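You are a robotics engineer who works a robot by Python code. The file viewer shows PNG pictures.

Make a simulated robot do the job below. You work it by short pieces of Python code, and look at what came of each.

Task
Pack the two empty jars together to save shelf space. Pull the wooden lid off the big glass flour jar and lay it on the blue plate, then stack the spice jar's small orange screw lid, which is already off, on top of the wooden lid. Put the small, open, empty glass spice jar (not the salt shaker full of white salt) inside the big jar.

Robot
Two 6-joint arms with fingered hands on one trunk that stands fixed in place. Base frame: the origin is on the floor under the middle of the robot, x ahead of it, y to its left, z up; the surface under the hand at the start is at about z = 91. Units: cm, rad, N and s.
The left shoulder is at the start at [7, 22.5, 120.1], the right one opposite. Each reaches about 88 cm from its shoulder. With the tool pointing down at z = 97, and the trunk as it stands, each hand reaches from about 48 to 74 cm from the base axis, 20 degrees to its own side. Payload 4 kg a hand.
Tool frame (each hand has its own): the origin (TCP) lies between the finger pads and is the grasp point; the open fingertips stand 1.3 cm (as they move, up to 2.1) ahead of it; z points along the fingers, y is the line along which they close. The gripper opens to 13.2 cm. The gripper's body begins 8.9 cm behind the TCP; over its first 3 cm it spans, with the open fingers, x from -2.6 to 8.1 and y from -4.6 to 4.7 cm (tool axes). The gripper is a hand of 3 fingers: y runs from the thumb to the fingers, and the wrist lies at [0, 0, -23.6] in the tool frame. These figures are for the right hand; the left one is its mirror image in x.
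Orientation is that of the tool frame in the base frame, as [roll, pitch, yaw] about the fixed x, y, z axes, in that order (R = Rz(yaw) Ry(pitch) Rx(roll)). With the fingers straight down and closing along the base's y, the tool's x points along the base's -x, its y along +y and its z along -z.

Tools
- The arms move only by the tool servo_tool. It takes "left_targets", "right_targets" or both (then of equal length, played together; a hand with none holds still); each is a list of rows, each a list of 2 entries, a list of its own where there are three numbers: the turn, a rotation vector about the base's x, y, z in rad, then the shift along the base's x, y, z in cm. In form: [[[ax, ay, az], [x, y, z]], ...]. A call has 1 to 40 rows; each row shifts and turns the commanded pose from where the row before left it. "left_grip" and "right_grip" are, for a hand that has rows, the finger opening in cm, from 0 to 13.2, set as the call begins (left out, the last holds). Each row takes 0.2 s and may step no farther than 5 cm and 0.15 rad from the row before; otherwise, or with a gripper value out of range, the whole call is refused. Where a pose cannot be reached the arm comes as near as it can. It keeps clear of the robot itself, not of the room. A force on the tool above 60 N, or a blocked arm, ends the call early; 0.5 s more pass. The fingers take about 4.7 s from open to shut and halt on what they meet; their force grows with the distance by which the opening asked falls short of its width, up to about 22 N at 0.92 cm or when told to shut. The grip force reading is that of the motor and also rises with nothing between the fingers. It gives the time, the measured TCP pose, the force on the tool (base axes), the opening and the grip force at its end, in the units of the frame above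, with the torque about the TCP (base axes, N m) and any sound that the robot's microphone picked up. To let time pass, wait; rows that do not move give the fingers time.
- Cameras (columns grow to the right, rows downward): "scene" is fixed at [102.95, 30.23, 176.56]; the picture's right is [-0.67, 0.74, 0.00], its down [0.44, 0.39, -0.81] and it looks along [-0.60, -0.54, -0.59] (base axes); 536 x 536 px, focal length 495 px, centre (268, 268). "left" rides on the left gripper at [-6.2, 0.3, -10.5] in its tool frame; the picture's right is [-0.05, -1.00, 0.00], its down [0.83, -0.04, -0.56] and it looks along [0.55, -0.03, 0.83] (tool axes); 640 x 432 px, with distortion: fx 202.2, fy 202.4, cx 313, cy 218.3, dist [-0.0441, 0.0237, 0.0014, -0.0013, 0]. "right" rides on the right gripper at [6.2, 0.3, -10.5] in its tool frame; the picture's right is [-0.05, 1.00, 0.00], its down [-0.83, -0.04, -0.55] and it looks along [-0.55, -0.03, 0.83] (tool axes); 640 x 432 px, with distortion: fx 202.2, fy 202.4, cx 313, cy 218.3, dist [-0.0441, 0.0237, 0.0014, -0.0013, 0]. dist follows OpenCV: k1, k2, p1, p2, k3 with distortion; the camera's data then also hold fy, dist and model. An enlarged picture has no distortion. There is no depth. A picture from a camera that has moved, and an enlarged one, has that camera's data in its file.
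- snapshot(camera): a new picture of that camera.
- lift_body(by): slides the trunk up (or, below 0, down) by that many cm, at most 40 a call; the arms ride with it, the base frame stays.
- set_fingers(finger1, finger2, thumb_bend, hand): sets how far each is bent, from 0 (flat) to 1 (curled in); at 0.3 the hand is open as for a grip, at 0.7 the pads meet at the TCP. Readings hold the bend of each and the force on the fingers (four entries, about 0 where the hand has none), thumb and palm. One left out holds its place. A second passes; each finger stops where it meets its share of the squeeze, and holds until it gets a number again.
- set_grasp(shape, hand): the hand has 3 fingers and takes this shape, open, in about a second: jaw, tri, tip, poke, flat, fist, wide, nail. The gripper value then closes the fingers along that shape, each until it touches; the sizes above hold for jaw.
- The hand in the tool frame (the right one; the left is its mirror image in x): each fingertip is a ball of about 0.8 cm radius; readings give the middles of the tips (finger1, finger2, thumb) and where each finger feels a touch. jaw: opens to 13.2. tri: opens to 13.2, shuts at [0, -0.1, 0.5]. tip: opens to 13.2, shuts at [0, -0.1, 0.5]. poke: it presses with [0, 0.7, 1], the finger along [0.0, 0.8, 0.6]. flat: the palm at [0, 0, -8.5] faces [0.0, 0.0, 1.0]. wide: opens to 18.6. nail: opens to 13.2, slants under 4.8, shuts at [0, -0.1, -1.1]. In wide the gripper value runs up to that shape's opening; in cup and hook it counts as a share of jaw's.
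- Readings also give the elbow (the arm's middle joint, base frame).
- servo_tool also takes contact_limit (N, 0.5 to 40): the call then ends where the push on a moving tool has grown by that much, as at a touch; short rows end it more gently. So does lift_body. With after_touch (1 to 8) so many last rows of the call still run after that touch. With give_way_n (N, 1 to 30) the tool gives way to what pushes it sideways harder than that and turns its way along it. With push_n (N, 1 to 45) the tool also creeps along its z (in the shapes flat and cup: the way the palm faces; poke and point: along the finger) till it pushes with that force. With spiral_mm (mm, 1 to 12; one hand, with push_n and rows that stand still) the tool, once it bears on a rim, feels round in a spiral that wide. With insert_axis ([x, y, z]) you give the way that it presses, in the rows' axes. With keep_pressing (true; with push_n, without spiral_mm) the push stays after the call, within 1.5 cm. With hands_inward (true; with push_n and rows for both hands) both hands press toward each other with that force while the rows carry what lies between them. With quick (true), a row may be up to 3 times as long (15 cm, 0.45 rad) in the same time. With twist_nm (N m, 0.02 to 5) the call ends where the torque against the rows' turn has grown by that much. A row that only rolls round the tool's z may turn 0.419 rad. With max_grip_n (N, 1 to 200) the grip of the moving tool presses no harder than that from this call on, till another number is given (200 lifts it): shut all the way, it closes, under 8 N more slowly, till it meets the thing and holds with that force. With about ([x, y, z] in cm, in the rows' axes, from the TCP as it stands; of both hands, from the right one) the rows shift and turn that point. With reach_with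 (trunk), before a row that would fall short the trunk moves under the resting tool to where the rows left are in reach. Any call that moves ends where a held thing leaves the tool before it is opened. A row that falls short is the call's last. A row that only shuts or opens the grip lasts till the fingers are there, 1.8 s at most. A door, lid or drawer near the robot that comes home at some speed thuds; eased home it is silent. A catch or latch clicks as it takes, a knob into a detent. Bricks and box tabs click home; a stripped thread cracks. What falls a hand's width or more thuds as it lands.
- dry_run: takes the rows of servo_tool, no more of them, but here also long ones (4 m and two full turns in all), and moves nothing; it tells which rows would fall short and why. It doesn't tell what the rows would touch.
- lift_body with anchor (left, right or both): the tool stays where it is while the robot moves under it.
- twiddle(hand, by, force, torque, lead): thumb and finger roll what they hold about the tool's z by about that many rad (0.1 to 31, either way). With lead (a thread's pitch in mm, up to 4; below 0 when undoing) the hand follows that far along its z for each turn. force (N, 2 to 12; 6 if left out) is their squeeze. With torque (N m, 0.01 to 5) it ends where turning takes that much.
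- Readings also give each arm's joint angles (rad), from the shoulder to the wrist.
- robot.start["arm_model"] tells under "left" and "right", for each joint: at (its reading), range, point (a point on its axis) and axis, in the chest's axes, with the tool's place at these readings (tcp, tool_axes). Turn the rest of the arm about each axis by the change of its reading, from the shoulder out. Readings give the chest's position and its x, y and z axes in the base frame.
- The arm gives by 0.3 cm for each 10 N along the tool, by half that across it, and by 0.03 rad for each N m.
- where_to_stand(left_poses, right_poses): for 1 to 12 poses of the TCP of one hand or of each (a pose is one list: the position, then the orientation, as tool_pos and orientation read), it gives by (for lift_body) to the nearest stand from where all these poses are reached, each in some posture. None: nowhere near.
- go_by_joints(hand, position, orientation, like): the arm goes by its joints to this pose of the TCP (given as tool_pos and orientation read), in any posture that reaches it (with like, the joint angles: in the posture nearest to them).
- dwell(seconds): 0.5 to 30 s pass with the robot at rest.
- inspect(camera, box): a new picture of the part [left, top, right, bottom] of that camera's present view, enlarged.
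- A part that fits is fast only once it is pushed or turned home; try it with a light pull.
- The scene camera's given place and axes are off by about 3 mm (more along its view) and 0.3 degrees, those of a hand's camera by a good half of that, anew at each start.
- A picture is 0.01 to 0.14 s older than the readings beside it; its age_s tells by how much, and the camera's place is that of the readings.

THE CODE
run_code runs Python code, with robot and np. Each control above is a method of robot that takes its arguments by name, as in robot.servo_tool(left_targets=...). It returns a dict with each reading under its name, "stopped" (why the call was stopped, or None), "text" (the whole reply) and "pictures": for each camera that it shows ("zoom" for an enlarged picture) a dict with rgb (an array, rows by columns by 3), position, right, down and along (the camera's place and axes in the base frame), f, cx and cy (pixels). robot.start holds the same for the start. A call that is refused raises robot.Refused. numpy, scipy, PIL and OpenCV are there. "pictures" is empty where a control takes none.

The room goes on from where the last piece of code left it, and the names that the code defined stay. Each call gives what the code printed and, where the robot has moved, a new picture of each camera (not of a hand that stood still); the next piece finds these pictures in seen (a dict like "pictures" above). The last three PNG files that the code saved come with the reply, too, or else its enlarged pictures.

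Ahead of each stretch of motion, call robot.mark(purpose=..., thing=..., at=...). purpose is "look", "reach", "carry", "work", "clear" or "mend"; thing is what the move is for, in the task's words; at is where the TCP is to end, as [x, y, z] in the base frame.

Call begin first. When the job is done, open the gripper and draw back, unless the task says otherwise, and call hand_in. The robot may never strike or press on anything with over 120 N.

Request:
begin()

```text
The code runs in /workdir/runs/start0.
time: 0.0
left_tool_pos: [54.79, 22.42, 127.06]
left_orientation: [-3.14, -0.004, -3.14]
left_contact_force: [-0.5, 0.2, 0.8]
left_torque: [0.02, 0.0, 0.02]
left_finger_gap: 13.19
left_grasp_force: 0.0
left_shape: jaw
left_bend: [0.3, 0.3, 0.3]
left_finger forces: [0.0, 0.1, 0.1, 0.1, 0.1, 0.0]
left_fingertips: [[-1.21, 7.37, 0.55], [1.15, 7.45, 0.51], [0.03, -7.52, 0.39]]
left_joint angles: [2.817, 0.0, 0.0, 1.279, 0.002, -1.522, 1.573]
left_elbow: [20.06, 22.43, 149.68]
right_tool_pos: [43.64, -45.69, 136.19]
right_orientation: [-3.139, -0.058, -3.135]
right_contact_force: [-0.1, -0.3, -0.5]
right_torque: [-0.02, -0.01, -0.01]
right_finger_gap: 13.16
right_grasp_force: 0.0
right_shape: jaw
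right_bend: [0.3, 0.3, 0.3]
right_finger forces: [0.0, 0.0, 0.1, 0.0, 0.0, 0.0]
right_fingertips: [[1.23, 7.37, 0.46], [-1.22, 7.35, 0.51], [-0.02, -7.45, 0.33]]
right_joint angles: [3.0, 0.475, 0.0, 1.049, -0.51, -1.93, -1.822]
right_elbow: [13.88, -37.03, 148.06]
trunk travel left (down, up): [-73.4, 10.6]
chest position: [2.3, 0.01, 120.06]
chest axes: [[0.9998, 0.0003, -0.019], [-0.0003, 1.0, 0.0], [0.019, 0.0, 0.9998]]
at 0 s; pictures: scene, right, left
```

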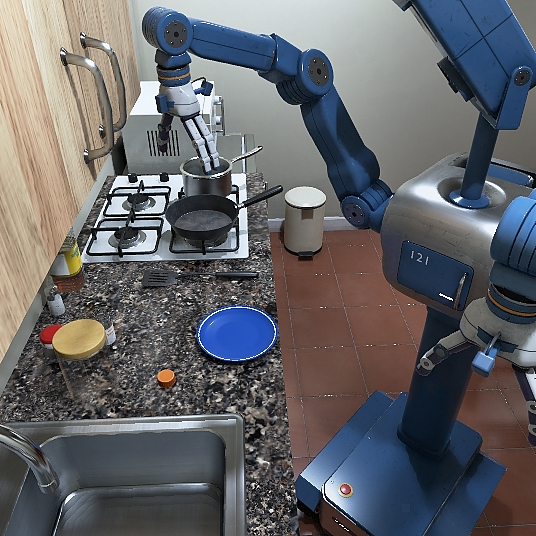

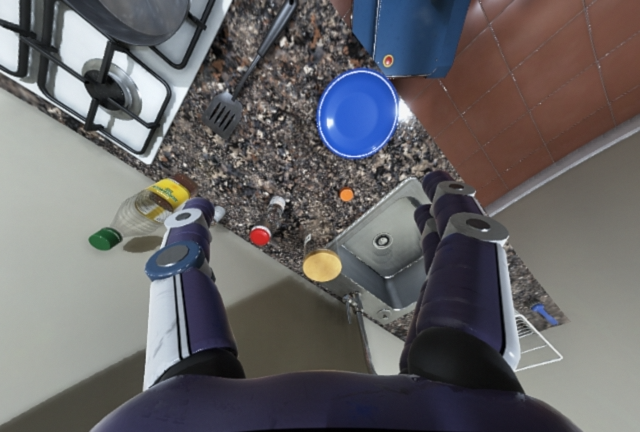

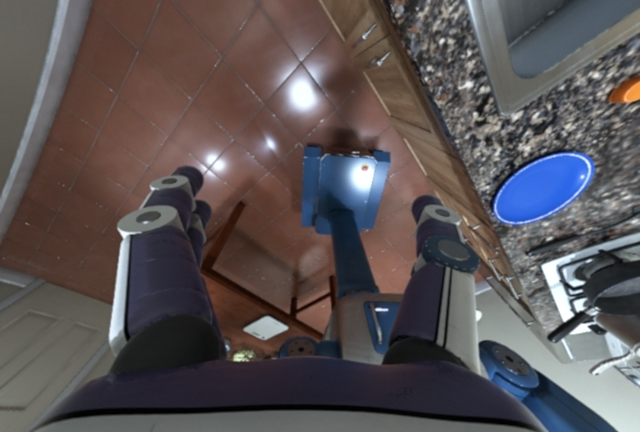

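```python
import pprint
print(robot.start.keys())
for k,v in robot.start['pictures'].items():
    print(k, {a:b for a,b in v.items() if a!='rgb'})
pprint.pprint(robot.start['arm_model'])
from PIL import Image
r=robot.inspect(camera='scene', box=[20,270,200,450]); z1=r['pictures']['zoom']; print({a:b for a,b in z1.items() if a!='rgb'}, z1['rgb'].shape)
r=robot.inspect(camera='right', box=[200,160,380,310]); z2=r['pictures']['zoom']; print({a:b for a,b in z2.items() if a!='rgb'}, z2['rgb'].shape)
```

```text
dict_keys(['stopped', 'text', 'time', 'left_tool_pos', 'left_orientation', 'left_contact_force', 'left_torque', 'left_finger_gap', 'left_grasp_force', 'left_shape', 'left_bend', 'left_finger forces', 'left_fingertips', 'left_joint angles', 'left_elbow', 'right_tool_pos', 'right_orientation', 'right_contact_force', 'right_torque', 'right_finger_gap', 'right_grasp_force', 'right_shape', 'right_bend', 'right_finger forces', 'right_fingertips', 'right_joint angles', 'right_elbow', 'trunk travel left (down, up)', 'chest position', 'chest axes', 'pictures', 'arm_model'])
scene {'position': array([102.95,  30.23, 176.56]), 'right': array([-0.6715,  0.741 ,  0.    ]), 'down': array([ 0.4353,  0.3944, -0.8093]), 'along': array([-0.5997, -0.5434, -0.5874]), 'f': 494.9, 'cx': 268.0, 'cy': 268.0, 'age_s': 0.044}
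right {'position': array([ 37.98, -45.32, 147.01]), 'right': array([ 0.046 ,  0.9989, -0.0051]), 'down': array([ 0.861 , -0.0371,  0.5072]), 'along': array([ 0.5065, -0.0277, -0.8618]), 'f': 202.2, 'cx': 313.0, 'cy': 218.3, 'fy': 202.4, 'dist': array([-0.0441,  0.0237,  0.0014, -0.0013,  0.    ]), 'model': 'radial', 'age_s': 0.029}
left {'position': array([ 60.77,  22.73, 137.4 ]), 'right': array([ 0.0531, -0.9986,  0.0025]), 'down': array([-0.8291, -0.0428,  0.5575]), 'along': array([-0.5565, -0.0317, -0.8302]), 'f': 202.2, 'cx': 313.0, 'cy': 218.3, 'fy': 202.4, 'dist': array([-0.0441,  0.0237,  0.0014, -0.0013,  0.    ]), 'model': 'radial', 'age_s': 0.041}
{'left': {'at': [2.81714, 0.0007, 0.0, 1.27915, 0.00157, -1.52228, 1.57184],
          'axis': [[0.0, -1.0, 0.0],
                   [-0.9537, 0.0, 0.3007],
                   [0.0, 0.0, 0.0],
                   [-0.0002, 1.0, -0.0006],
                   [-0.9999, -0.0002, 0.0138],
                   [0.0002, -1.0, 0.0021],
                   [-0.0348, 0.0021, 0.9994]],
          'point': [[4.71, 15.5, 0.13],
                    [4.71, 22.5, 0.13],
                    [7.62, 22.51, 9.36],
                    [17.27, 22.52, 29.99],
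                    [27.47, 22.53, 32.85],
                    [49.06, 22.53, 32.56],
                    [49.25, 22.52, 27.06]],
          'range': [[-1.15192, 2.96706],
                    [-0.40143, 2.56563],
                    [0.0, 0.0],
                    [0.03491, 2.51327],
                    [-2.86234, 2.86234],
                    [-2.00713, 2.00713],
                    [-3.00197, 3.00197]],
          'slides': [False, False, False, False, False, False, False],
          'tcp': [49.88, 22.48, 8.94],
          'tool_axes': [[-0.9994, -0.0013, -0.0348],
                        [-0.0013, 1.0, -0.0022],
                        [0.0348, -0.0021, -0.9994]]},
 'right': {'at': [3.00092, 0.47386, 0.0, 1.04912, -0.50946, -1.93068, -1.82247],
           'axis': [[0.0, -1.0, 0.0],
                    [0.9926, 0.0, -0.1214],
                    [0.0, 0.0, 0.0],
                    [0.0554, 0.8898, 0.453],
                    [0.9144, -0.2274, 0.3348],
                    [-0.2439, -0.9698, 0.0076],
                    [-0.0198, -0.0028, -0.9998]],
           'point': [[4.71, -15.5, 0.14],
                     [4.71, -22.5, 0.14],
                     [5.76, -26.91, 8.68],
                     [11.17, -37.22, 28.26],
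                     [19.26, -40.71, 34.14],
                     [39.0, -45.62, 41.37],
                     [38.89, -45.64, 35.87]],
           'range': [[-1.15192, 2.96706],
                     [-0.40143, 2.56563],
                     [0.0, 0.0],
                     [0.03491, 2.51327],
                     [-2.86234, 2.86234],
                     [-2.00713, 2.00713],
                     [-3.00197, 3.00197]],
           'slides': [False, False, False, False, False, False, False],
           'tcp': [38.53, -45.69, 17.74],
           'tool_axes': [[-0.9998, -0.0052, 0.0198],
                         [-0.0053, 1.0, -0.0027],
                         [-0.0198, -0.0028, -0.9998]]}}
{'position': array([102.95,  30.23, 176.56]), 'right': array([-0.6715,  0.741 ,  0.    ]), 'down': array([ 0.4353,  0.3944, -0.8093]), 'along': array([-0.5997, -0.5434, -0.5874]), 'f': 1473.7, 'cx': 738.5, 'cy': -6.0, 'age_s': 0.044} (536, 536, 3)
{'position': array([ 37.98, -45.32, 147.01]), 'right': array([ 0.046 ,  0.9989, -0.0051]), 'down': array([ 0.861 , -0.0371,  0.5072]), 'along': array([ 0.5065, -0.0277, -0.8618]), 'f': 579.1, 'cx': 386.7, 'cy': 169.4, 'age_s': 0.029} (435, 640, 3)
at 0 s; pictures: 002_zoom.png, 003_zoom.png
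```

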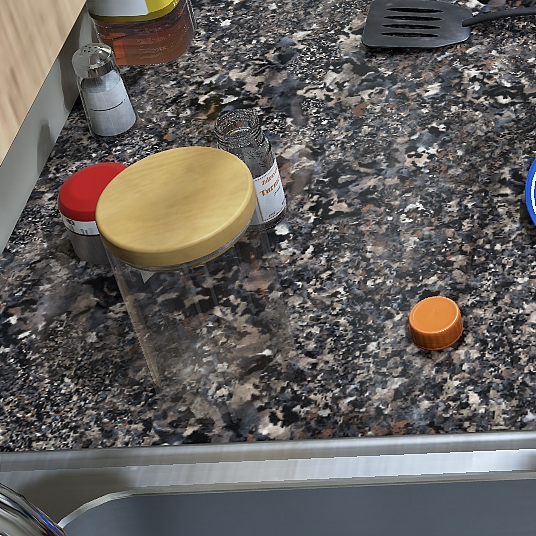

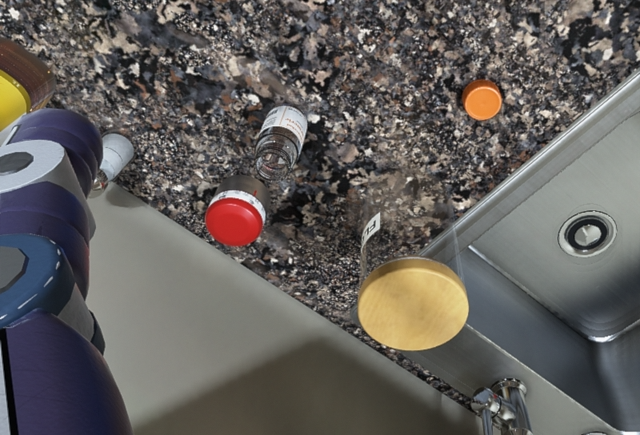

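```python
import cv2
from scipy.spatial.transform import Rotation as Rot
S=robot.start['pictures']
def ray(c,u,v):
    x=(u-c['cx'])/c['f']; y=(v-c['cy'])/c.get('fy',c['f'])
    if 'dist' in c:
        K=np.array([[c['f'],0,c['cx']],[0,c['fy'],c['cy']],[0,0,1]])
        x,y=cv2.undistortPoints(np.array([[[u,v]]],float),K,np.array(c['dist']))[0,0]
    d=np.array(c['along'])+x*np.array(c['right'])+y*np.array(c['down'])
    return np.array(c['position']),d/np.linalg.norm(d)
def onz(c,u,v,z):
    o,d=ray(c,u,v); return o+d*(z-o[2])/d[2]
def tri(*obs):
    A=np.zeros((3,3));b=np.zeros(3);L=[]
    for c,u,v in obs:
        o,d=ray(c,u,v);M=np.eye(3)-np.outer(d,d);A+=M;b+=M@o;L.append((o,M))
    p=np.linalg.solve(A,b)
    return p,[np.linalg.norm(M@(p-o)) for o,M in L]
def proj(c,P):
    P=np.atleast_2d(np.array(P,float))-c['position']
    x=P@c['right'];y=P@c['down'];z=P@c['along'];x=x/z;y=y/z
    if 'dist' in c:
        k1,k2,p1,p2,k3=c['dist'];r2=x*x+y*y;f=1+k1*r2+k2*r2*r2
        x,y=x*f+2*p1*x*y+p2*(r2+2*x*x),y*f+p1*(r2+2*y*y)+2*p2*x*y
    return np.stack([x*c['f']+c['cx'],y*c.get('fy',c['f'])+c['cy']],1)
def zoom(cam,box):
    return robot.inspect(camera=cam,box=box)['pictures']['zoom']
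np.set_printoptions(precision=2,suppress=True)
zs1=zoom('scene',[35,305,125,395]); zs2=zoom('scene',[45,335,135,425]); zr1=zoom('right',[240,180,365,290])
```

```text
at 0 s; pictures: 004_zoom.png, 005_zoom.png, 006_zoom.png
```

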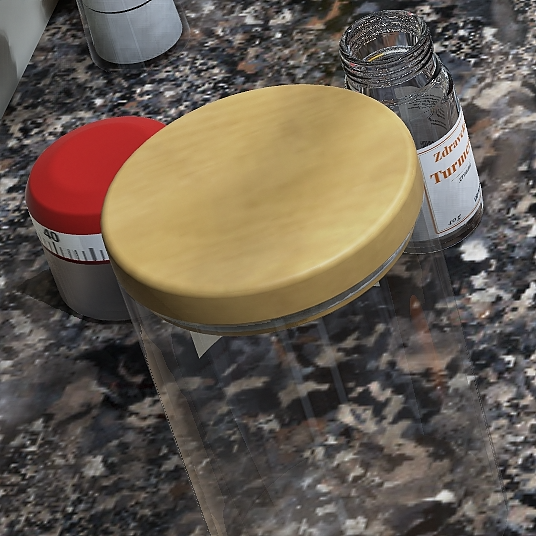

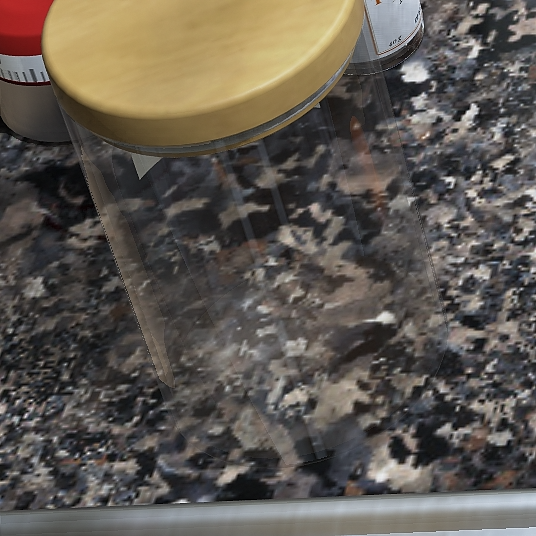

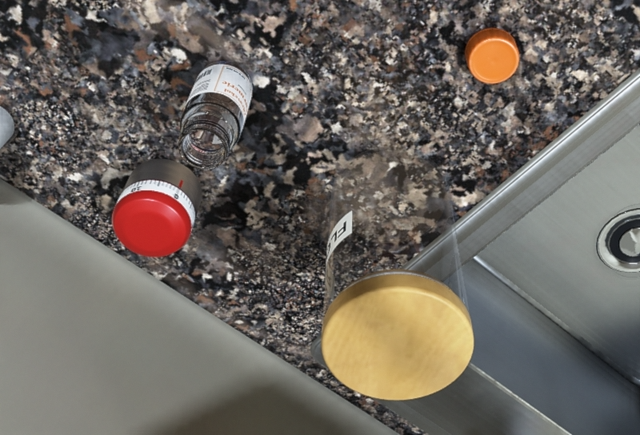

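```python
print('lid top',tri((zs1,260,189),(zr1,398,345)))
print('spice top',tri((zs1,384,37),(zr1,206,148)))
print('timer top',tri((zs1,100,160),(zr1,151,226)))
print('orange top',tri((z1,434,314),(zr1,492,61)))
print('plate',tri((S['scene'],237,334),(S['right'],358,113)))
print('salt top',onz(z1,112,125,91))
for n,(u,v) in dict(edge1=(268,230),edge2=(296,500),sink_c=(243,415),sink_b=(0,422),wall1=(0,385),wall2=(60,260),spat=(160,278),spat2=(257,274),oil=(68,285),stove1=(248,259),stove2=(84,262)).items():
    print(n,onz(S['scene'],u,v,91))
zs3=zoom('scene',[188,290,288,380]); zs4=zoom('scene',[125,335,215,425]); zr2=zoom('right',[305,60,415,215])
```

```text
lid top (array([ 75.48, -44.85, 108.48]), [np.float64(0.023321814789872865), np.float64(0.02332181478988843)])
spice top (array([ 64.55, -57.35, 100.74]), [np.float64(0.10588993710430691), np.float64(0.10588993710433467)])
timer top (array([ 73.94, -63.89,  96.5 ]), [np.float64(0.2434646364385002), np.float64(0.2434646364384766)])
orange top (array([ 62.61, -37.01,  92.56]), [np.float64(0.00818390764556644), np.float64(0.008183907645549311)])
plate (array([ 41.47, -35.03,  91.67]), [np.float64(0.5803833901012404), np.float64(0.5803833901012337)])
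salt top [ 67.19 -76.61  91.  ]
edge1 [ -0.18 -63.22  91.  ]
edge2 [64.57  2.21 91.  ]
sink_c [ 57.84 -17.7   91.  ]
sink_b [ 92.69 -53.57  91.  ]
wall1 [ 88.32 -63.32  91.  ]
wall2 [ 54.6  -98.07  91.  ]
spat [ 39.98 -68.56  91.  ]
spat2 [ 19.93 -49.3   91.  ]
oil [ 59.37 -85.11  91.  ]
stove1 [ 16.23 -56.5   91.  ]
stove2 [ 50.32 -91.78  91.  ]
at 0 s; pictures: 007_zoom.png, 008_zoom.png, 009_zoom.png
```

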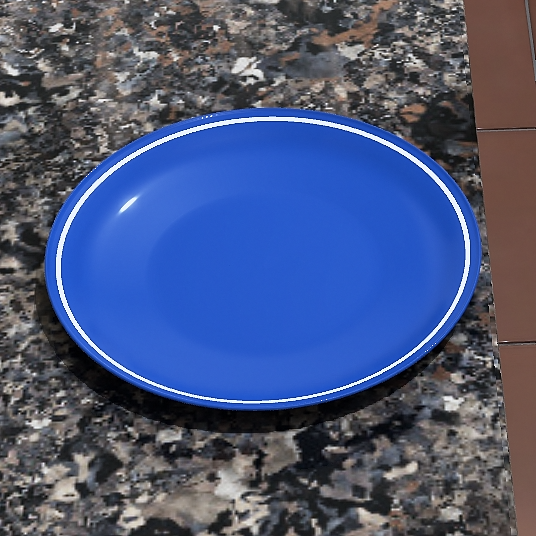

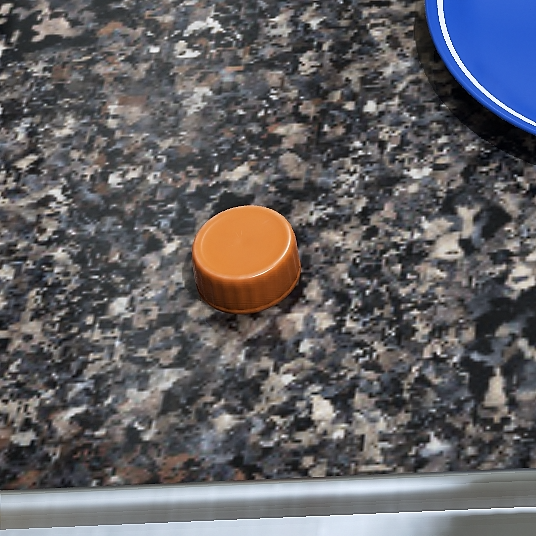

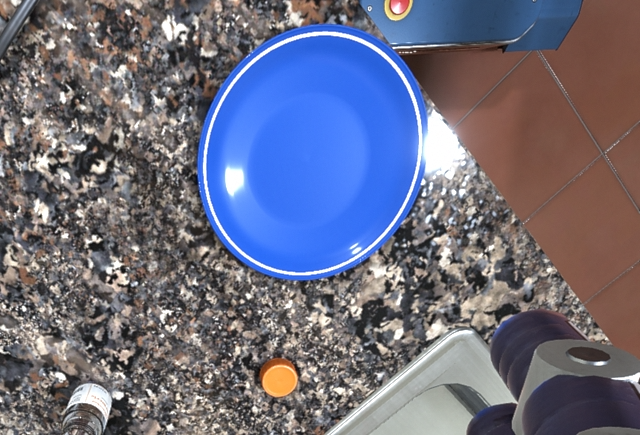

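```python
from scipy.optimize import least_squares
from PIL import ImageDraw
def circ(c,r,z,n=90):
    t=np.linspace(0,2*np.pi,n); return np.stack([c[0]+r*np.cos(t),c[1]+r*np.sin(t),z+0*t],1)
def draw(c,curves,name,scale=2,gain=1):
    im=Image.fromarray(np.clip(c['rgb']*float(gain),0,255).astype(np.uint8)); im=im.resize((im.width*scale,im.height*scale),Image.BICUBIC)
    d=ImageDraw.Draw(im)
    cols=['lime','cyan','red','yellow','magenta','white']
    for i,P in enumerate(curves):
        q=(proj(c,P)+0.5)*scale
        for p in q: d.ellipse([p[0]-.7,p[1]-.7,p[0]+.7,p[1]+.7],fill=cols[i%6])
    im.save(name)
def fitc(P):
    P=np.array(P)[:,:2];A=np.c_[2*P,np.ones(len(P))];s=np.linalg.lstsq(A,(P**2).sum(1),rcond=None)[0];return s[:2],np.sqrt(s[2]+s[0]**2+s[1]**2)
print('lid',fitc([onz(zs1,u,v,108.48) for u,v in [(103,215),(300,84),(417,160),(230,294),(350,256),(160,128),(380,104),(130,268)]]))
print('lid r',fitc([onz(zr1,u,v,108.48) for u,v in [(322,342),(400,400),(473,345),(345,382),(455,380)]]))
print('orange',fitc([onz(zs4,u,v,92.56) for u,v in [(194,250),(250,206),(294,236),(240,278)]]))
print('spice',fitc([onz(zs1,u,v,100.74) for u,v in [(340,42),(390,9),(428,32),(380,65)]]))
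for z in (92.5,93,93.5):
    print('plate',z,fitc([onz(zs3,u,v,z) for u,v in [(45,268),(275,108),(482,250),(260,410)]]),fitc([onz(zr2,u,v,z) for u,v in [(198,168),(325,25),(428,135),(300,281)]]))
J=np.array([75.48,-44.85])
draw(z1,[circ(J,5.6,108.48),circ(J,5.6,106.7),circ(J,5.5,90.6),circ([64.55,-57.35],1.85,100.74),circ([64.55,-57.35],2.2,90.6),circ([62.61,-37.01],2.1,90.6)],'a.png')
za=zoom('scene',[0,0,220,220]); zb=zoom('scene',[0,170,220,390])
Image.fromarray(np.hstack([za['rgb'],zb['rgb']])).save('b.png')
```

```text
lid (array([ 75.35, -45.02]), np.float64(4.969241943606659))
lid r (array([ 75.58, -44.83]), np.float64(4.94426745868652))
orange (array([ 62.6 , -36.95]), np.float64(1.8037468290590664))
spice (array([ 64.57, -57.49]), np.float64(1.6747021963656281))
plate 92.5 (array([ 41.87, -35.3 ]), np.float64(9.97955297836344)) (array([ 42.1 , -34.85]), np.float64(10.003133679784543))
plate 93 (array([ 42.23, -34.91]), np.float64(9.920193277088462)) (array([ 42.06, -34.94]), np.float64(9.911378646948684))
plate 93.5 (array([ 42.6 , -34.52]), np.float64(9.8608335758134)) (array([ 42.03, -35.04]), np.float64(9.819623614112677))
at 0 s; pictures: a.png, b.png
```

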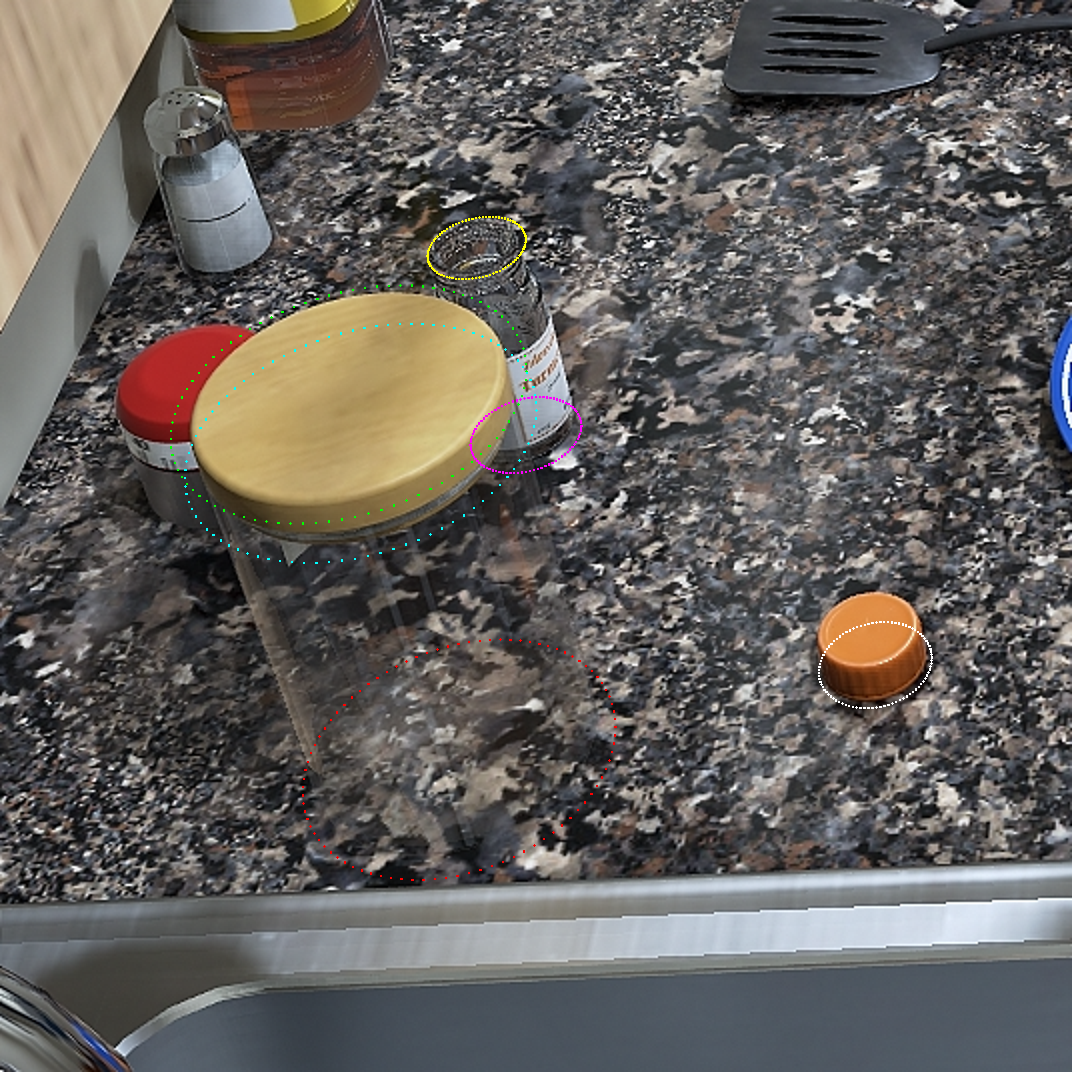

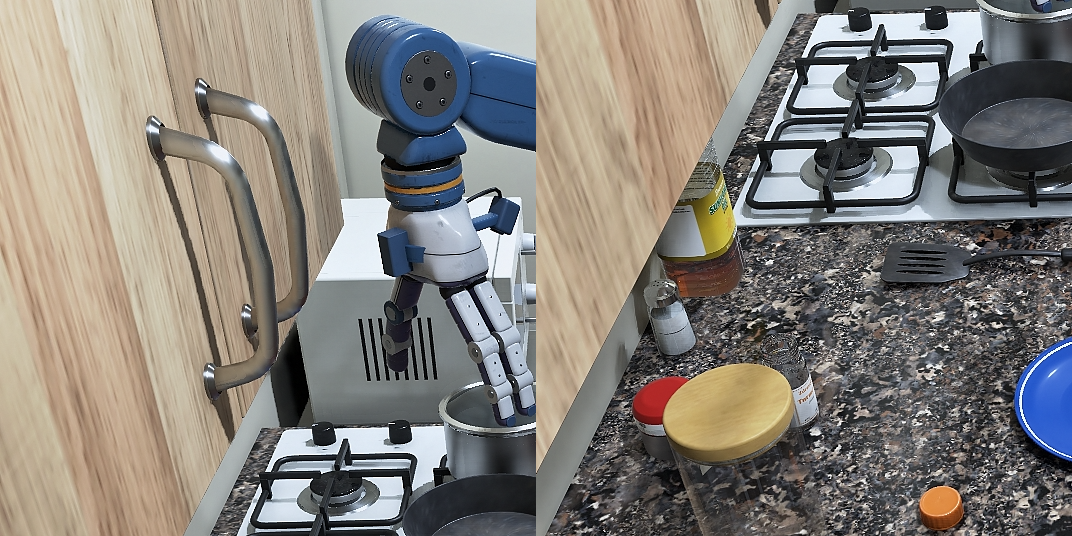

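```python
sc=S['scene']
e1=onz(sc,268,230,91);e2=onz(sc,296,500,91)
t=(e2-e1);t/=np.linalg.norm(t);n=np.array([t[1],-t[0],0]);print(t,n,n@e1, n@sc['position'], n@S['right']['position'])
for c,u,v in [(zb,0,473),(zb,240,10),(za,186,535),(za,343,220)]:
    print([ (z,round(n@onz(c,u,v,z),1)) for z in (135,140,145,150,155)])
for u,v in [(0,431),(40,431),(90,431),(639,431),(560,431),(0,380)]:
    o,d=ray(S['right'],u,v); print(u,v,[(nn,(o+d*(nn-n@o)/(n@d)).round(1)) for nn in (72,107)])
for c,u,v in [(za,153,135),(za,210,382),(za,200,97),(za,248,318)]:
    o,d=ray(c,u,v); print('handle',[(o+d*(nn-n@o)/(n@d)).round(1) for nn in (68,72,75)])
print('wall',[n@onz(S['right'],u,v,91) for u,v in [(0,88),(130,172),(280,263),(400,337)]])
print('jar n,t',n[:2]@J,t[:2]@J)
draw(zs2,[circ(J,4.95,108.48),circ(J,4.95,106.8),circ(J,4.9,91),circ(J,4.5,105.6),circ([64.55,-57.35],2.1,91)],'a.png')
draw(zs1,[circ(J,4.95,108.48),circ(J,4.95,106.8),circ([64.55,-57.35],1.65,100.74),circ([64.55,-57.35],1.6,99.2),circ([64.55,-57.35],2.1,98.2),circ([64.55,-57.35],2.1,91)],'b.png')
zh=zoom('scene',[140,60,260,180]); Image.fromarray(np.hstack([zh['rgb'],zoom('scene',[396,270,536,410])['rgb']])).save('c.png')
```

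```text
[0.7  0.71 0.  ] [ 0.71 -0.7   0.  ] 44.34105118651417 51.90900164932004 58.874256786632614
[(135, np.float64(80.0)), (140, np.float64(76.6)), (145, np.float64(73.2)), (150, np.float64(69.8)), (155, np.float64(66.5))]
[(135, np.float64(79.9)), (140, np.float64(76.5)), (145, np.float64(73.1)), (150, np.float64(69.8)), (155, np.float64(66.4))]
[(135, np.float64(79.7)), (140, np.float64(76.3)), (145, np.float64(73.0)), (150, np.float64(69.7)), (155, np.float64(66.3))]
[(135, np.float64(80.1)), (140, np.float64(76.7)), (145, np.float64(73.3)), (150, np.float64(69.9)), (155, np.float64(66.5))]
0 431 [(72, array([ 46.6, -55.3, 144.5])), (107, array([ 69.4, -82. , 137.9]))]
40 431 [(72, array([ 47.1, -54.7, 144.5])), (107, array([ 71.5, -79.8, 138. ]))]
90 431 [(72, array([ 48. , -53.9, 144.5])), (107, array([ 74.7, -76.6, 137.8]))]
639 431 [(72, array([11996.8, 12019.6, -3165.3])), (107, array([ 43885.1,  44191. , -11997.6]))]
560 431 [(72, array([119. ,  17.9, 127. ])), (107, array([335.2, 186.6,  73.7]))]
0 380 [(72, array([ 45.7, -56.1, 143.6])), (107, array([ 66.5, -85. , 134.6]))]
handle [array([ 80. , -15.8, 165.7]), array([ 74.3, -27.3, 163. ]), array([ 70. , -35.9, 161. ])]
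handle [array([ 80. , -15.9, 155.9]), array([ 74.3, -27.3, 150.7]), array([ 70. , -35.9, 146.9])]
handle [array([ 75.1, -20.8, 165.7]), array([ 68.1, -33.5, 163. ]), array([ 62.9, -43. , 160.9])]
handle [array([ 74.7, -21.1, 155.9]), array([ 67.7, -33.9, 150.8]), array([ 62.5, -43.5, 146.9])]
wall [np.float64(105.57602762360084), np.float64(107.4839953530046), np.float64(106.01186231120927), np.float64(105.30714386835426)]
jar n,t 85.19745183112443 21.216670367501933
at 0 s; pictures: a.png, b.png, c.png
```

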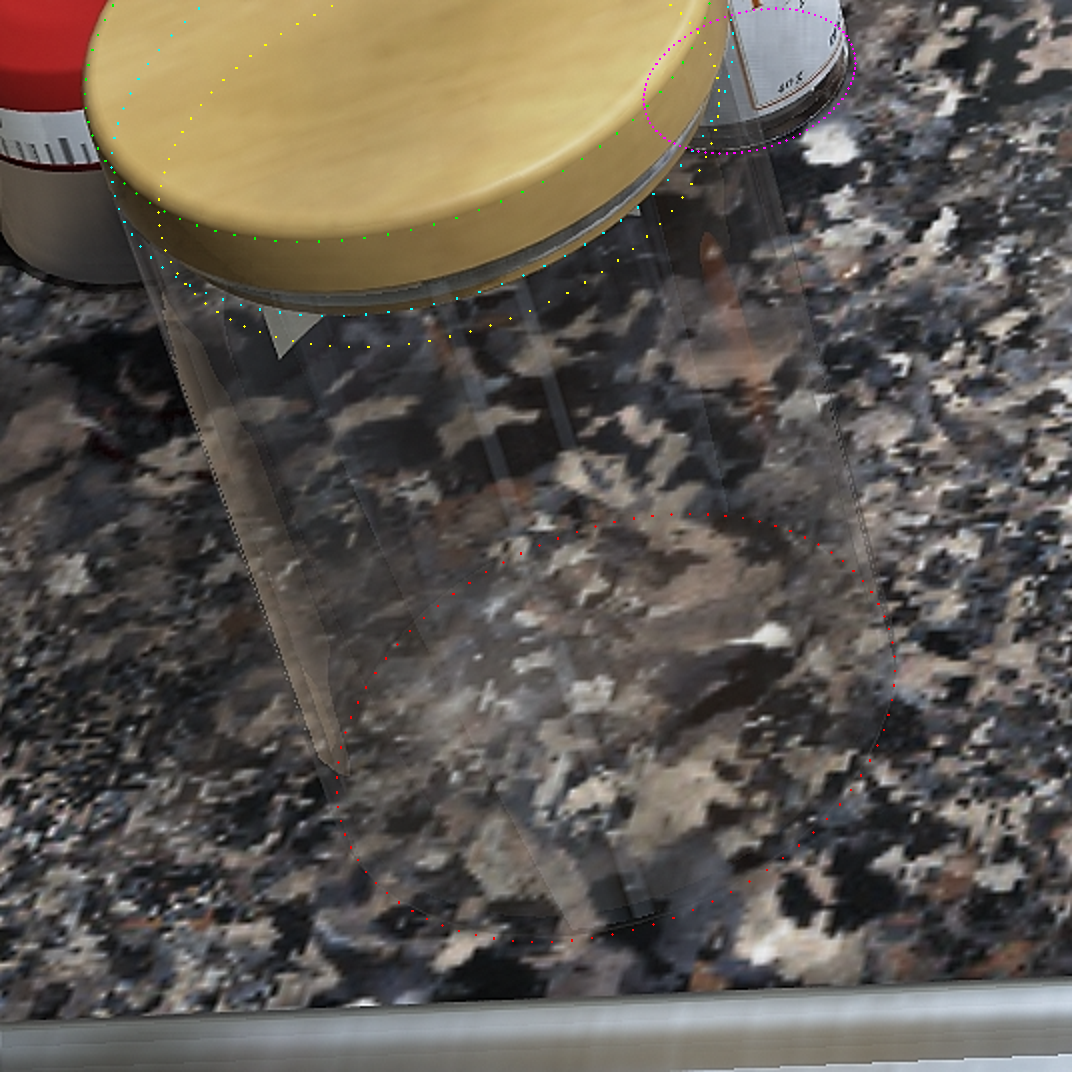

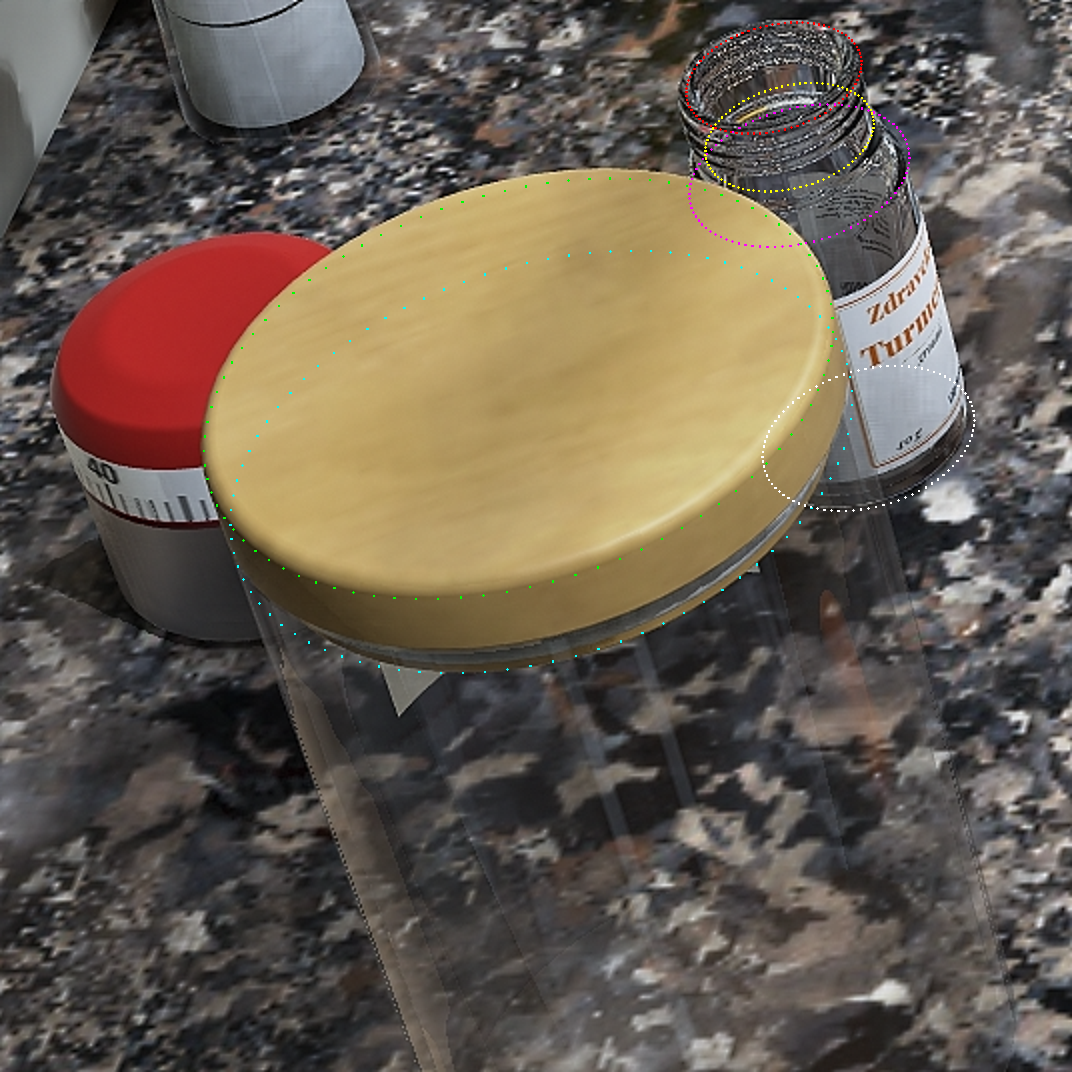

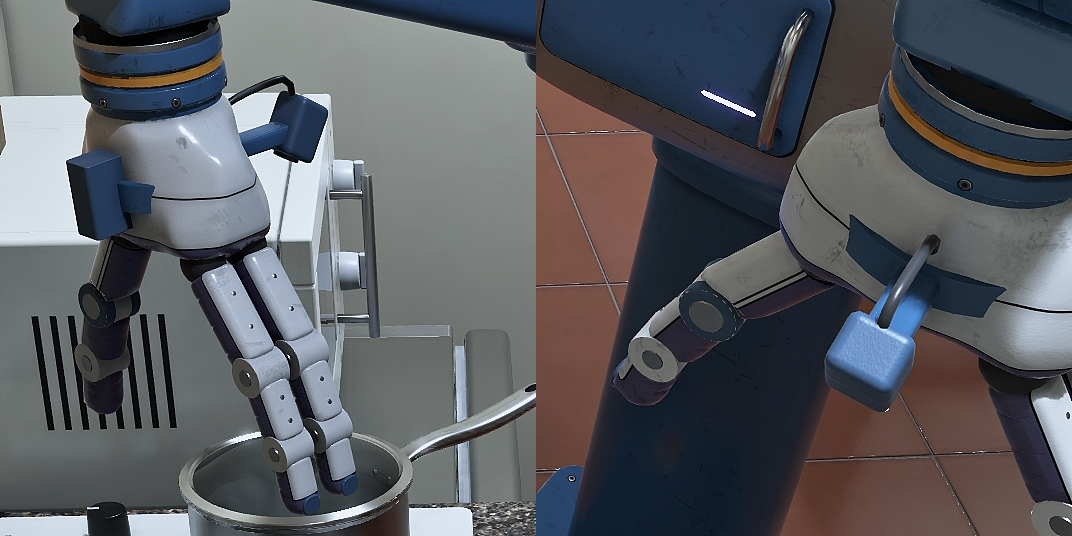

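```python
st=robot.start
def Rof(o): return Rot.from_euler('xyz',o).as_matrix()
def tips(r,h): 
    return np.array(r[h+'_tool_pos'])+np.array(r[h+'_fingertips'])@Rof(r[h+'_orientation']).T
def fk(h,q,allp=False):
    m=st['arm_model'][h]; R=np.eye(3); p=np.zeros(3); pts=[]
    for a,ax,pt,qq in zip(m['at'],m['axis'],m['point'],q):
        ax=np.array(ax);pt=np.array(pt); pts.append(R@pt+p)
        if np.linalg.norm(ax)<.5: continue
        Rj=Rot.from_rotvec(ax/np.linalg.norm(ax)*(qq-a)).as_matrix()
        p=p+R@(pt-Rj@pt); R=R@Rj
    T=R@np.array(m['tool_axes']).T; P=R@np.array(m['tcp'])+p
    return (P,T,np.array(pts)) if allp else (P,T)
C=np.array(st['chest axes']).T; c0=np.array(st['chest position'])
zl=zoom('scene',[396,270,536,410])
for h,zz,nm in (('right',zh,'a.png'),('left',zl,'b.png')):
    P,T=fk(h,st[h+'_joint angles']); Pm=C@P+c0; print(h,Pm,st[h+'_tool_pos'])
    tm=Pm+np.array(st[h+'_fingertips'])@(C@T).T
    def ball(P):
        a=np.linspace(0,6.28,40)[:,None]
        return np.vstack([p+0.8*(np.cos(a)*zz['right']+np.sin(a)*zz['down']) for p in P])
    draw(zz,[ball(tips(st,h)),ball(tm)],nm)
```

```text
right [ 41.2  -45.71 137.01] [43.64, -45.69, 136.19]
left [ 52.34  22.48 128.05] [54.79, 22.42, 127.06]
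at 0 s; pictures: a.png, b.png
```

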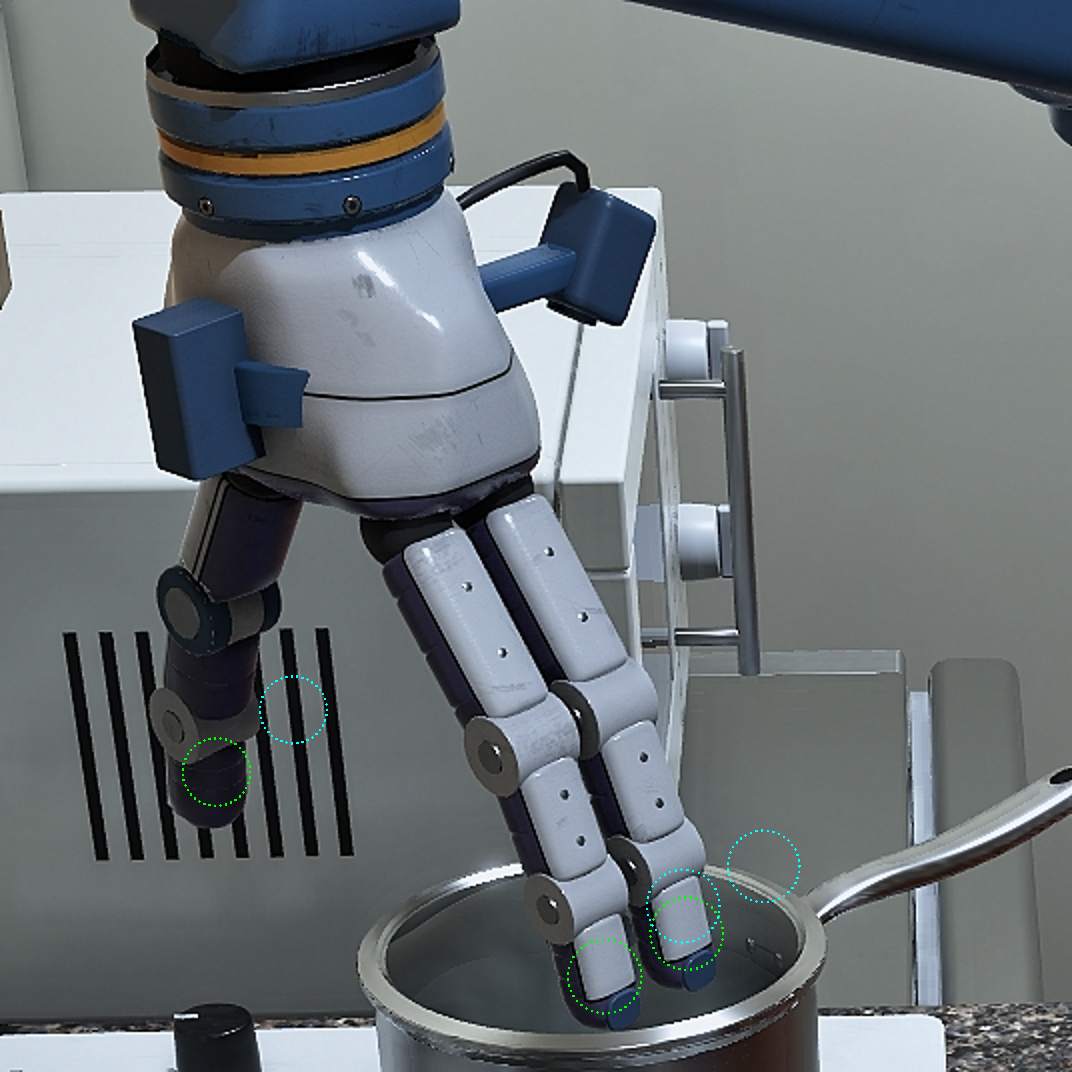

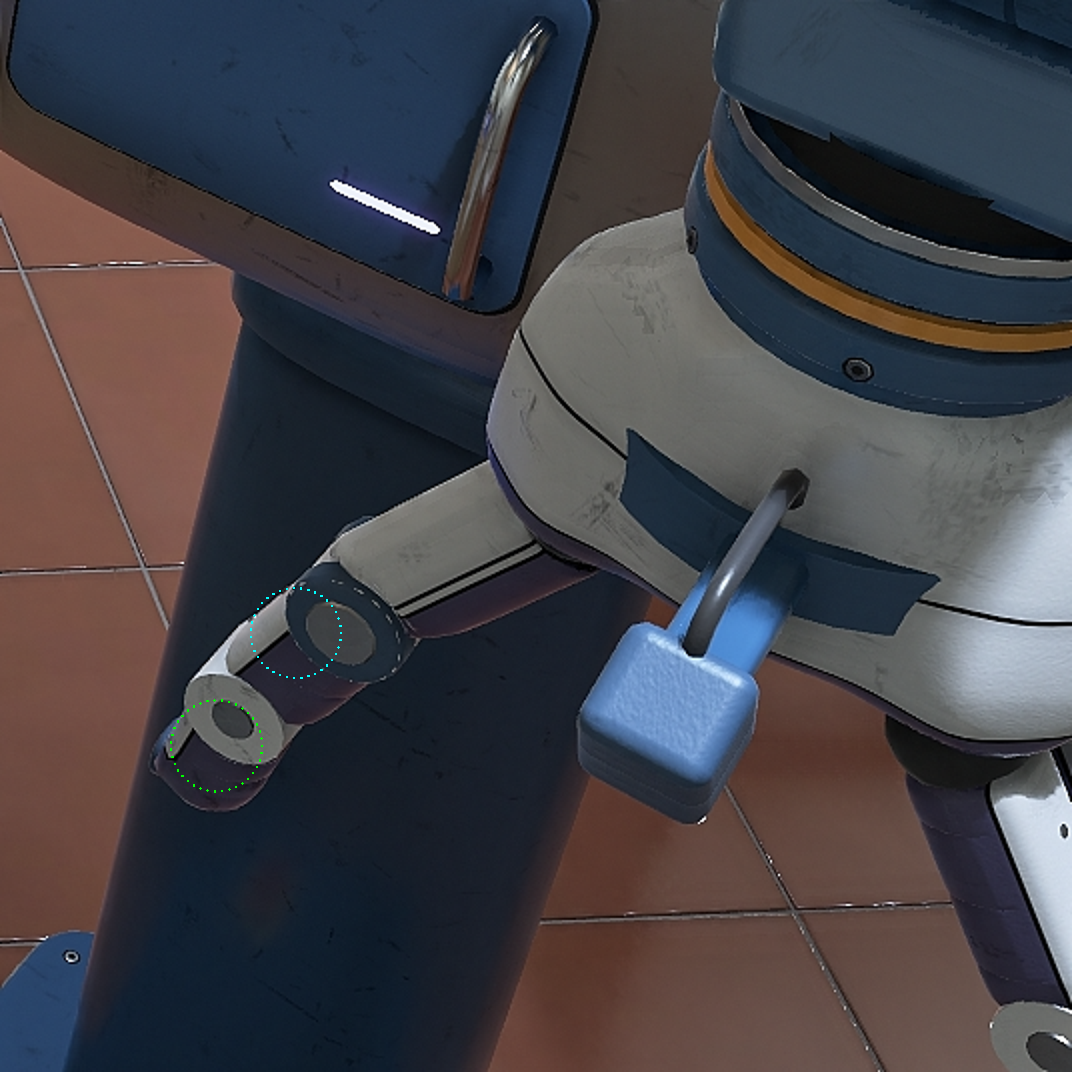

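```python
rc=S['right']; Rr=Rof(st['right_orientation']); pr=np.array(st['right_tool_pos'])
def toolplane(c,u,v,x,p,R):
    o,d=ray(c,u,v); o=R.T@(o-p); d=R.T@d; return o+d*(x-o[0])/d[0]
for nm,u,v,x in [('f PIP',479,227,2.2),('f DIP',455,187,2.1),('t PIP',173,258,1.1),('t DIP',184,217,1.0)]:
    print(nm,toolplane(rc,u,v,x,pr,Rr))
for nm,u,v,x in [('f2 PIP',490/2,755/2,-2.2),('f2 DIP',546/2,908/2,-2.1),('f2 base',385/2,530/2,-2.0),('t PIP',180/2,612/2,-1.1),('t DIP',172/2,723/2,-1.0),('t tip',208/2,790/2,0),('f2 tip',600/2,990/2,-1.2)]:
    print(nm,toolplane(zh,u,v,x,pr,Rr))
def Rtool(az,tilt,spin=0):
    # fingers down, leaning by tilt so that the tips point away along azimuth az; spin about the tool axis
    R0=np.diag([-1.,1,-1])
    return Rot.from_euler('z',az,degrees=True).as_matrix()@Rot.from_euler('y',-tilt,degrees=True).as_matrix()@Rot.from_euler('z',spin,degrees=True).as_matrix()@R0
cur={'p':pr.copy(),'R':Rr.copy()}
def dry(poses):
    rows=[];p=cur['p'];R=cur['R']
    for P,Q in poses:
        rows.append([Rot.from_matrix(Q@R.T).as_rotvec().tolist(),(np.array(P)-p).tolist()]);p=np.array(P);R=Q
    return robot.dry_run(right_targets=rows)
for tilt in (0,10,15,20,25,30):
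    r=dry([([58,-42,114],Rtool(-18,tilt)),([75.5,-44.85,108],Rtool(-18,tilt)),([75.5,-44.85,101],Rtool(-18,tilt))]); print(tilt,r['text'])
print(r.keys())
```

```text
f PIP [ 2.2   5.56 -5.3 ]
f DIP [ 2.1   6.65 -2.17]
t PIP [ 1.1  -5.22 -5.01]
t DIP [ 1.   -6.51 -1.93]
f2 PIP [-2.2   5.71 -4.52]
f2 DIP [-2.1   6.78 -1.27]
f2 base [-2.    3.01 -8.71]
t PIP [-1.1  -6.15 -4.3 ]
t DIP [-1.   -7.41 -1.24]
t tip [ 0.   -7.91  0.95]
f2 tip [-1.2   7.14  0.93]
0 right hand would fall short: row 2, 3 (row 2: the arm is stretched; short by 9.9 cm and 0.0 rad; no clear posture reaches the last pose from here; with reach_with the robot looks for a place from which the rows are in reach)
right fingertips at the last pose, as now bent (base frame): [[76.6, -37.4, 100.5], [78.9, -38.2, 100.5], [73.1, -52.0, 100.6]]
10 right hand would fall short: row 2, 3 (row 2: the arm is stretched; short by 5.1 cm and 0.0 rad; no clear posture reaches the last pose from here; it does with the tool turned by [-0.157, -0.506, 0.0] rad about the base axes; with reach_with the robot looks for a place from which the rows are in reach)
right fingertips at the last pose, as now bent (base frame): [[76.7, -37.5, 100.3], [78.9, -38.2, 100.7], [73.2, -52.0, 100.6]]
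15 right hand would fall short: row 2, 3 (row 2: the arm is stretched; short by 2.7 cm and 0.0 rad; no clear posture reaches the last pose from here; it does with the tool turned by [0.227, -0.471, 0.105] rad about the base axes; with reach_with the robot looks for a place from which the rows are in reach)
right fingertips at the last pose, as now bent (base frame): [[76.7, -37.5, 100.2], [79.0, -38.2, 100.8], [73.2, -52.0, 100.6]]
20 right hand would fall short: row 2 (row 2: the arm is stretched; short by 0.3 cm and 0.0 rad; another posture of the arm reaches the last pose; with reach_with the robot looks for a place from which the rows are in reach)
right fingertips at the last pose, as now bent (base frame): [[76.8, -37.5, 100.1], [79.0, -38.2, 100.9], [73.2, -52.0, 100.6]]
25 every row is in reach
right fingertips at the last pose, as now bent (base frame): [[76.9, -37.5, 100.0], [79.0, -38.2, 101.1], [73.3, -52.0, 100.6]]
30 right hand would fall short: row 1 (row 1: joint 1 at its end (1 is at the shoulder); short by 21.0 cm and 0.524 rad; another posture of the arm reaches the last pose; with reach_with the robot looks for a place from which the rows are in reach)
right fingertips at the last pose, as now bent (base frame): [[77.0, -37.5, 100.0], [79.0, -38.2, 101.2], [73.3, -52.0, 100.7]]
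dict_keys(['stopped', 'text', 'right hand would fall short', 'right fingertips at the last pose, as now bent (base frame)', 'pictures'])
at 0 s; pictures: scene
```

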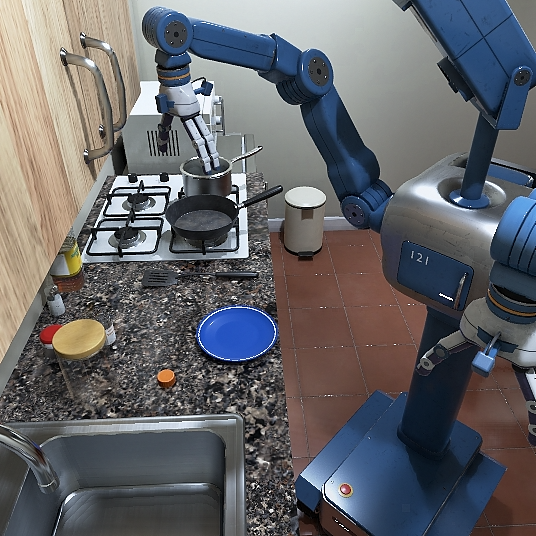

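```python
from scipy.interpolate import PchipInterpolator, CubicSpline
last={'r':st}
def sync(r):
    last['r']=r; cur['p']=np.array(r['right_tool_pos'],float); cur['R']=Rof(r['right_orientation'])
def show(r,h='right'):
    print('t',r['time'],'stopped',r['stopped'])
    for k in ('tool_pos','orientation','contact_force','torque','finger_gap','grasp_force','bend','finger forces','fingertips','joint angles','elbow'): print('  ',k,r.get(h+'_'+k))
    print('   tips(base)',tips(r,h).round(2).tolist())
    known=set(st.keys())
    for k in r:
        if k not in known: print('  *',k,r[k])
def plan(way,v=3.0,w=0.09,nmin=3,p0=None,R0=None):
    p0=cur['p'] if p0 is None else p0; R0=cur['R'] if R0 is None else R0
    P=np.array([p0]+[np.array(a,float) for a,b in way]); V=np.array([np.zeros(3)]+[Rot.from_matrix(b@R0.T).as_rotvec() for a,b in way])
    seg=np.maximum(np.linalg.norm(np.diff(P,axis=0),axis=1)/v,np.linalg.norm(np.diff(V,axis=0),axis=1)/w)+1e-6
    s=np.r_[0,np.cumsum(seg)]; N=max(nmin,int(np.ceil(s[-1]+1.5)))
    wt=np.minimum(1,np.minimum(np.arange(1,N+1),np.arange(N,0,-1))/2.5); u=np.cumsum(wt)/wt.sum()*s[-1]
    fp=PchipInterpolator(s,P);fv=PchipInterpolator(s,V)
    poses=[(fp(x),Rot.from_rotvec(fv(x)).as_matrix()@R0) for x in u]
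    rows=[];p=p0;R=R0
    for a,b in poses:
        rows.append([Rot.from_matrix(b@R.T).as_rotvec().tolist(),(a-p).tolist()]);p=a;R=b
    return rows,poses
CAB=[72.0,144.5]
def cabclear(poses):
    out=[]
    for p,R in poses:
        wv=p-23.6*R[:,2]; out.append(np.hypot(max(0,CAB[0]-n@wv),max(0,CAB[1]-wv[2])))
    return np.array(out)
def go(way,v=3.0,w=0.09,nmin=3,extra=0,check=True,**kw):
    rows,poses=plan(way,v,w,nmin)
    cc=cabclear(poses).min()
    if check:
        d=robot.dry_run(right_targets=rows)
        if 'every row is in reach' not in d['text'] or cc<7: print('NOT MOVED',cc,d['text']); return None
    r=robot.servo_tool(right_targets=rows+[[[0,0,0],[0,0,0]]]*extra,**kw)
    last['r']=r
    if r['stopped']: sync(r)
    else: cur['p'],cur['R']=poses[-1]
    print('rows',len(rows),'cupboard',round(cc,1),'aim',poses[-1][0],Rot.from_matrix(poses[-1][1]).as_euler('xyz').round(3).tolist()); show(r); return r
robot.mark(purpose='reach',thing='wooden lid of the big glass flour jar',at=[75.1,-44.7,108.9])
r=go([([53,-43.5,120],Rtool(-10,12)),([68,-42.4,113.5],Rtool(-18,24))],v=3.2)
```

```text
NOT MOVED 7.885994739196136 right hand would fall short: row 3 (row 3: joint 1 at its end (1 is at the shoulder); short by 3.4 cm and 0.052 rad; another posture of the arm reaches the last pose; with reach_with the robot looks for a place from which the rows are in reach)
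right fingertips at the last pose, as now bent (base frame): [[69.4, -35.1, 112.6], [71.5, -35.8, 113.5], [65.8, -49.6, 113.1]]
at 0 s; pictures: scene
```

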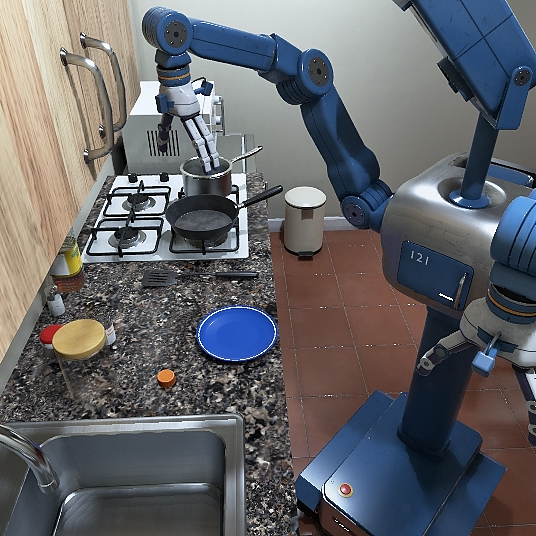

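```python
r=go([([55,-39.5,125],Rtool(-8,10)),([68,-42.4,113.5],Rtool(-18,24))],v=3.2)
```

```text
NOT MOVED 6.6820525113989975 every row is in reach
right fingertips at the last pose, as now bent (base frame): [[69.4, -35.1, 112.5], [71.5, -35.8, 113.5], [65.8, -49.6, 113.1]]
at 0 s; pictures: scene
```

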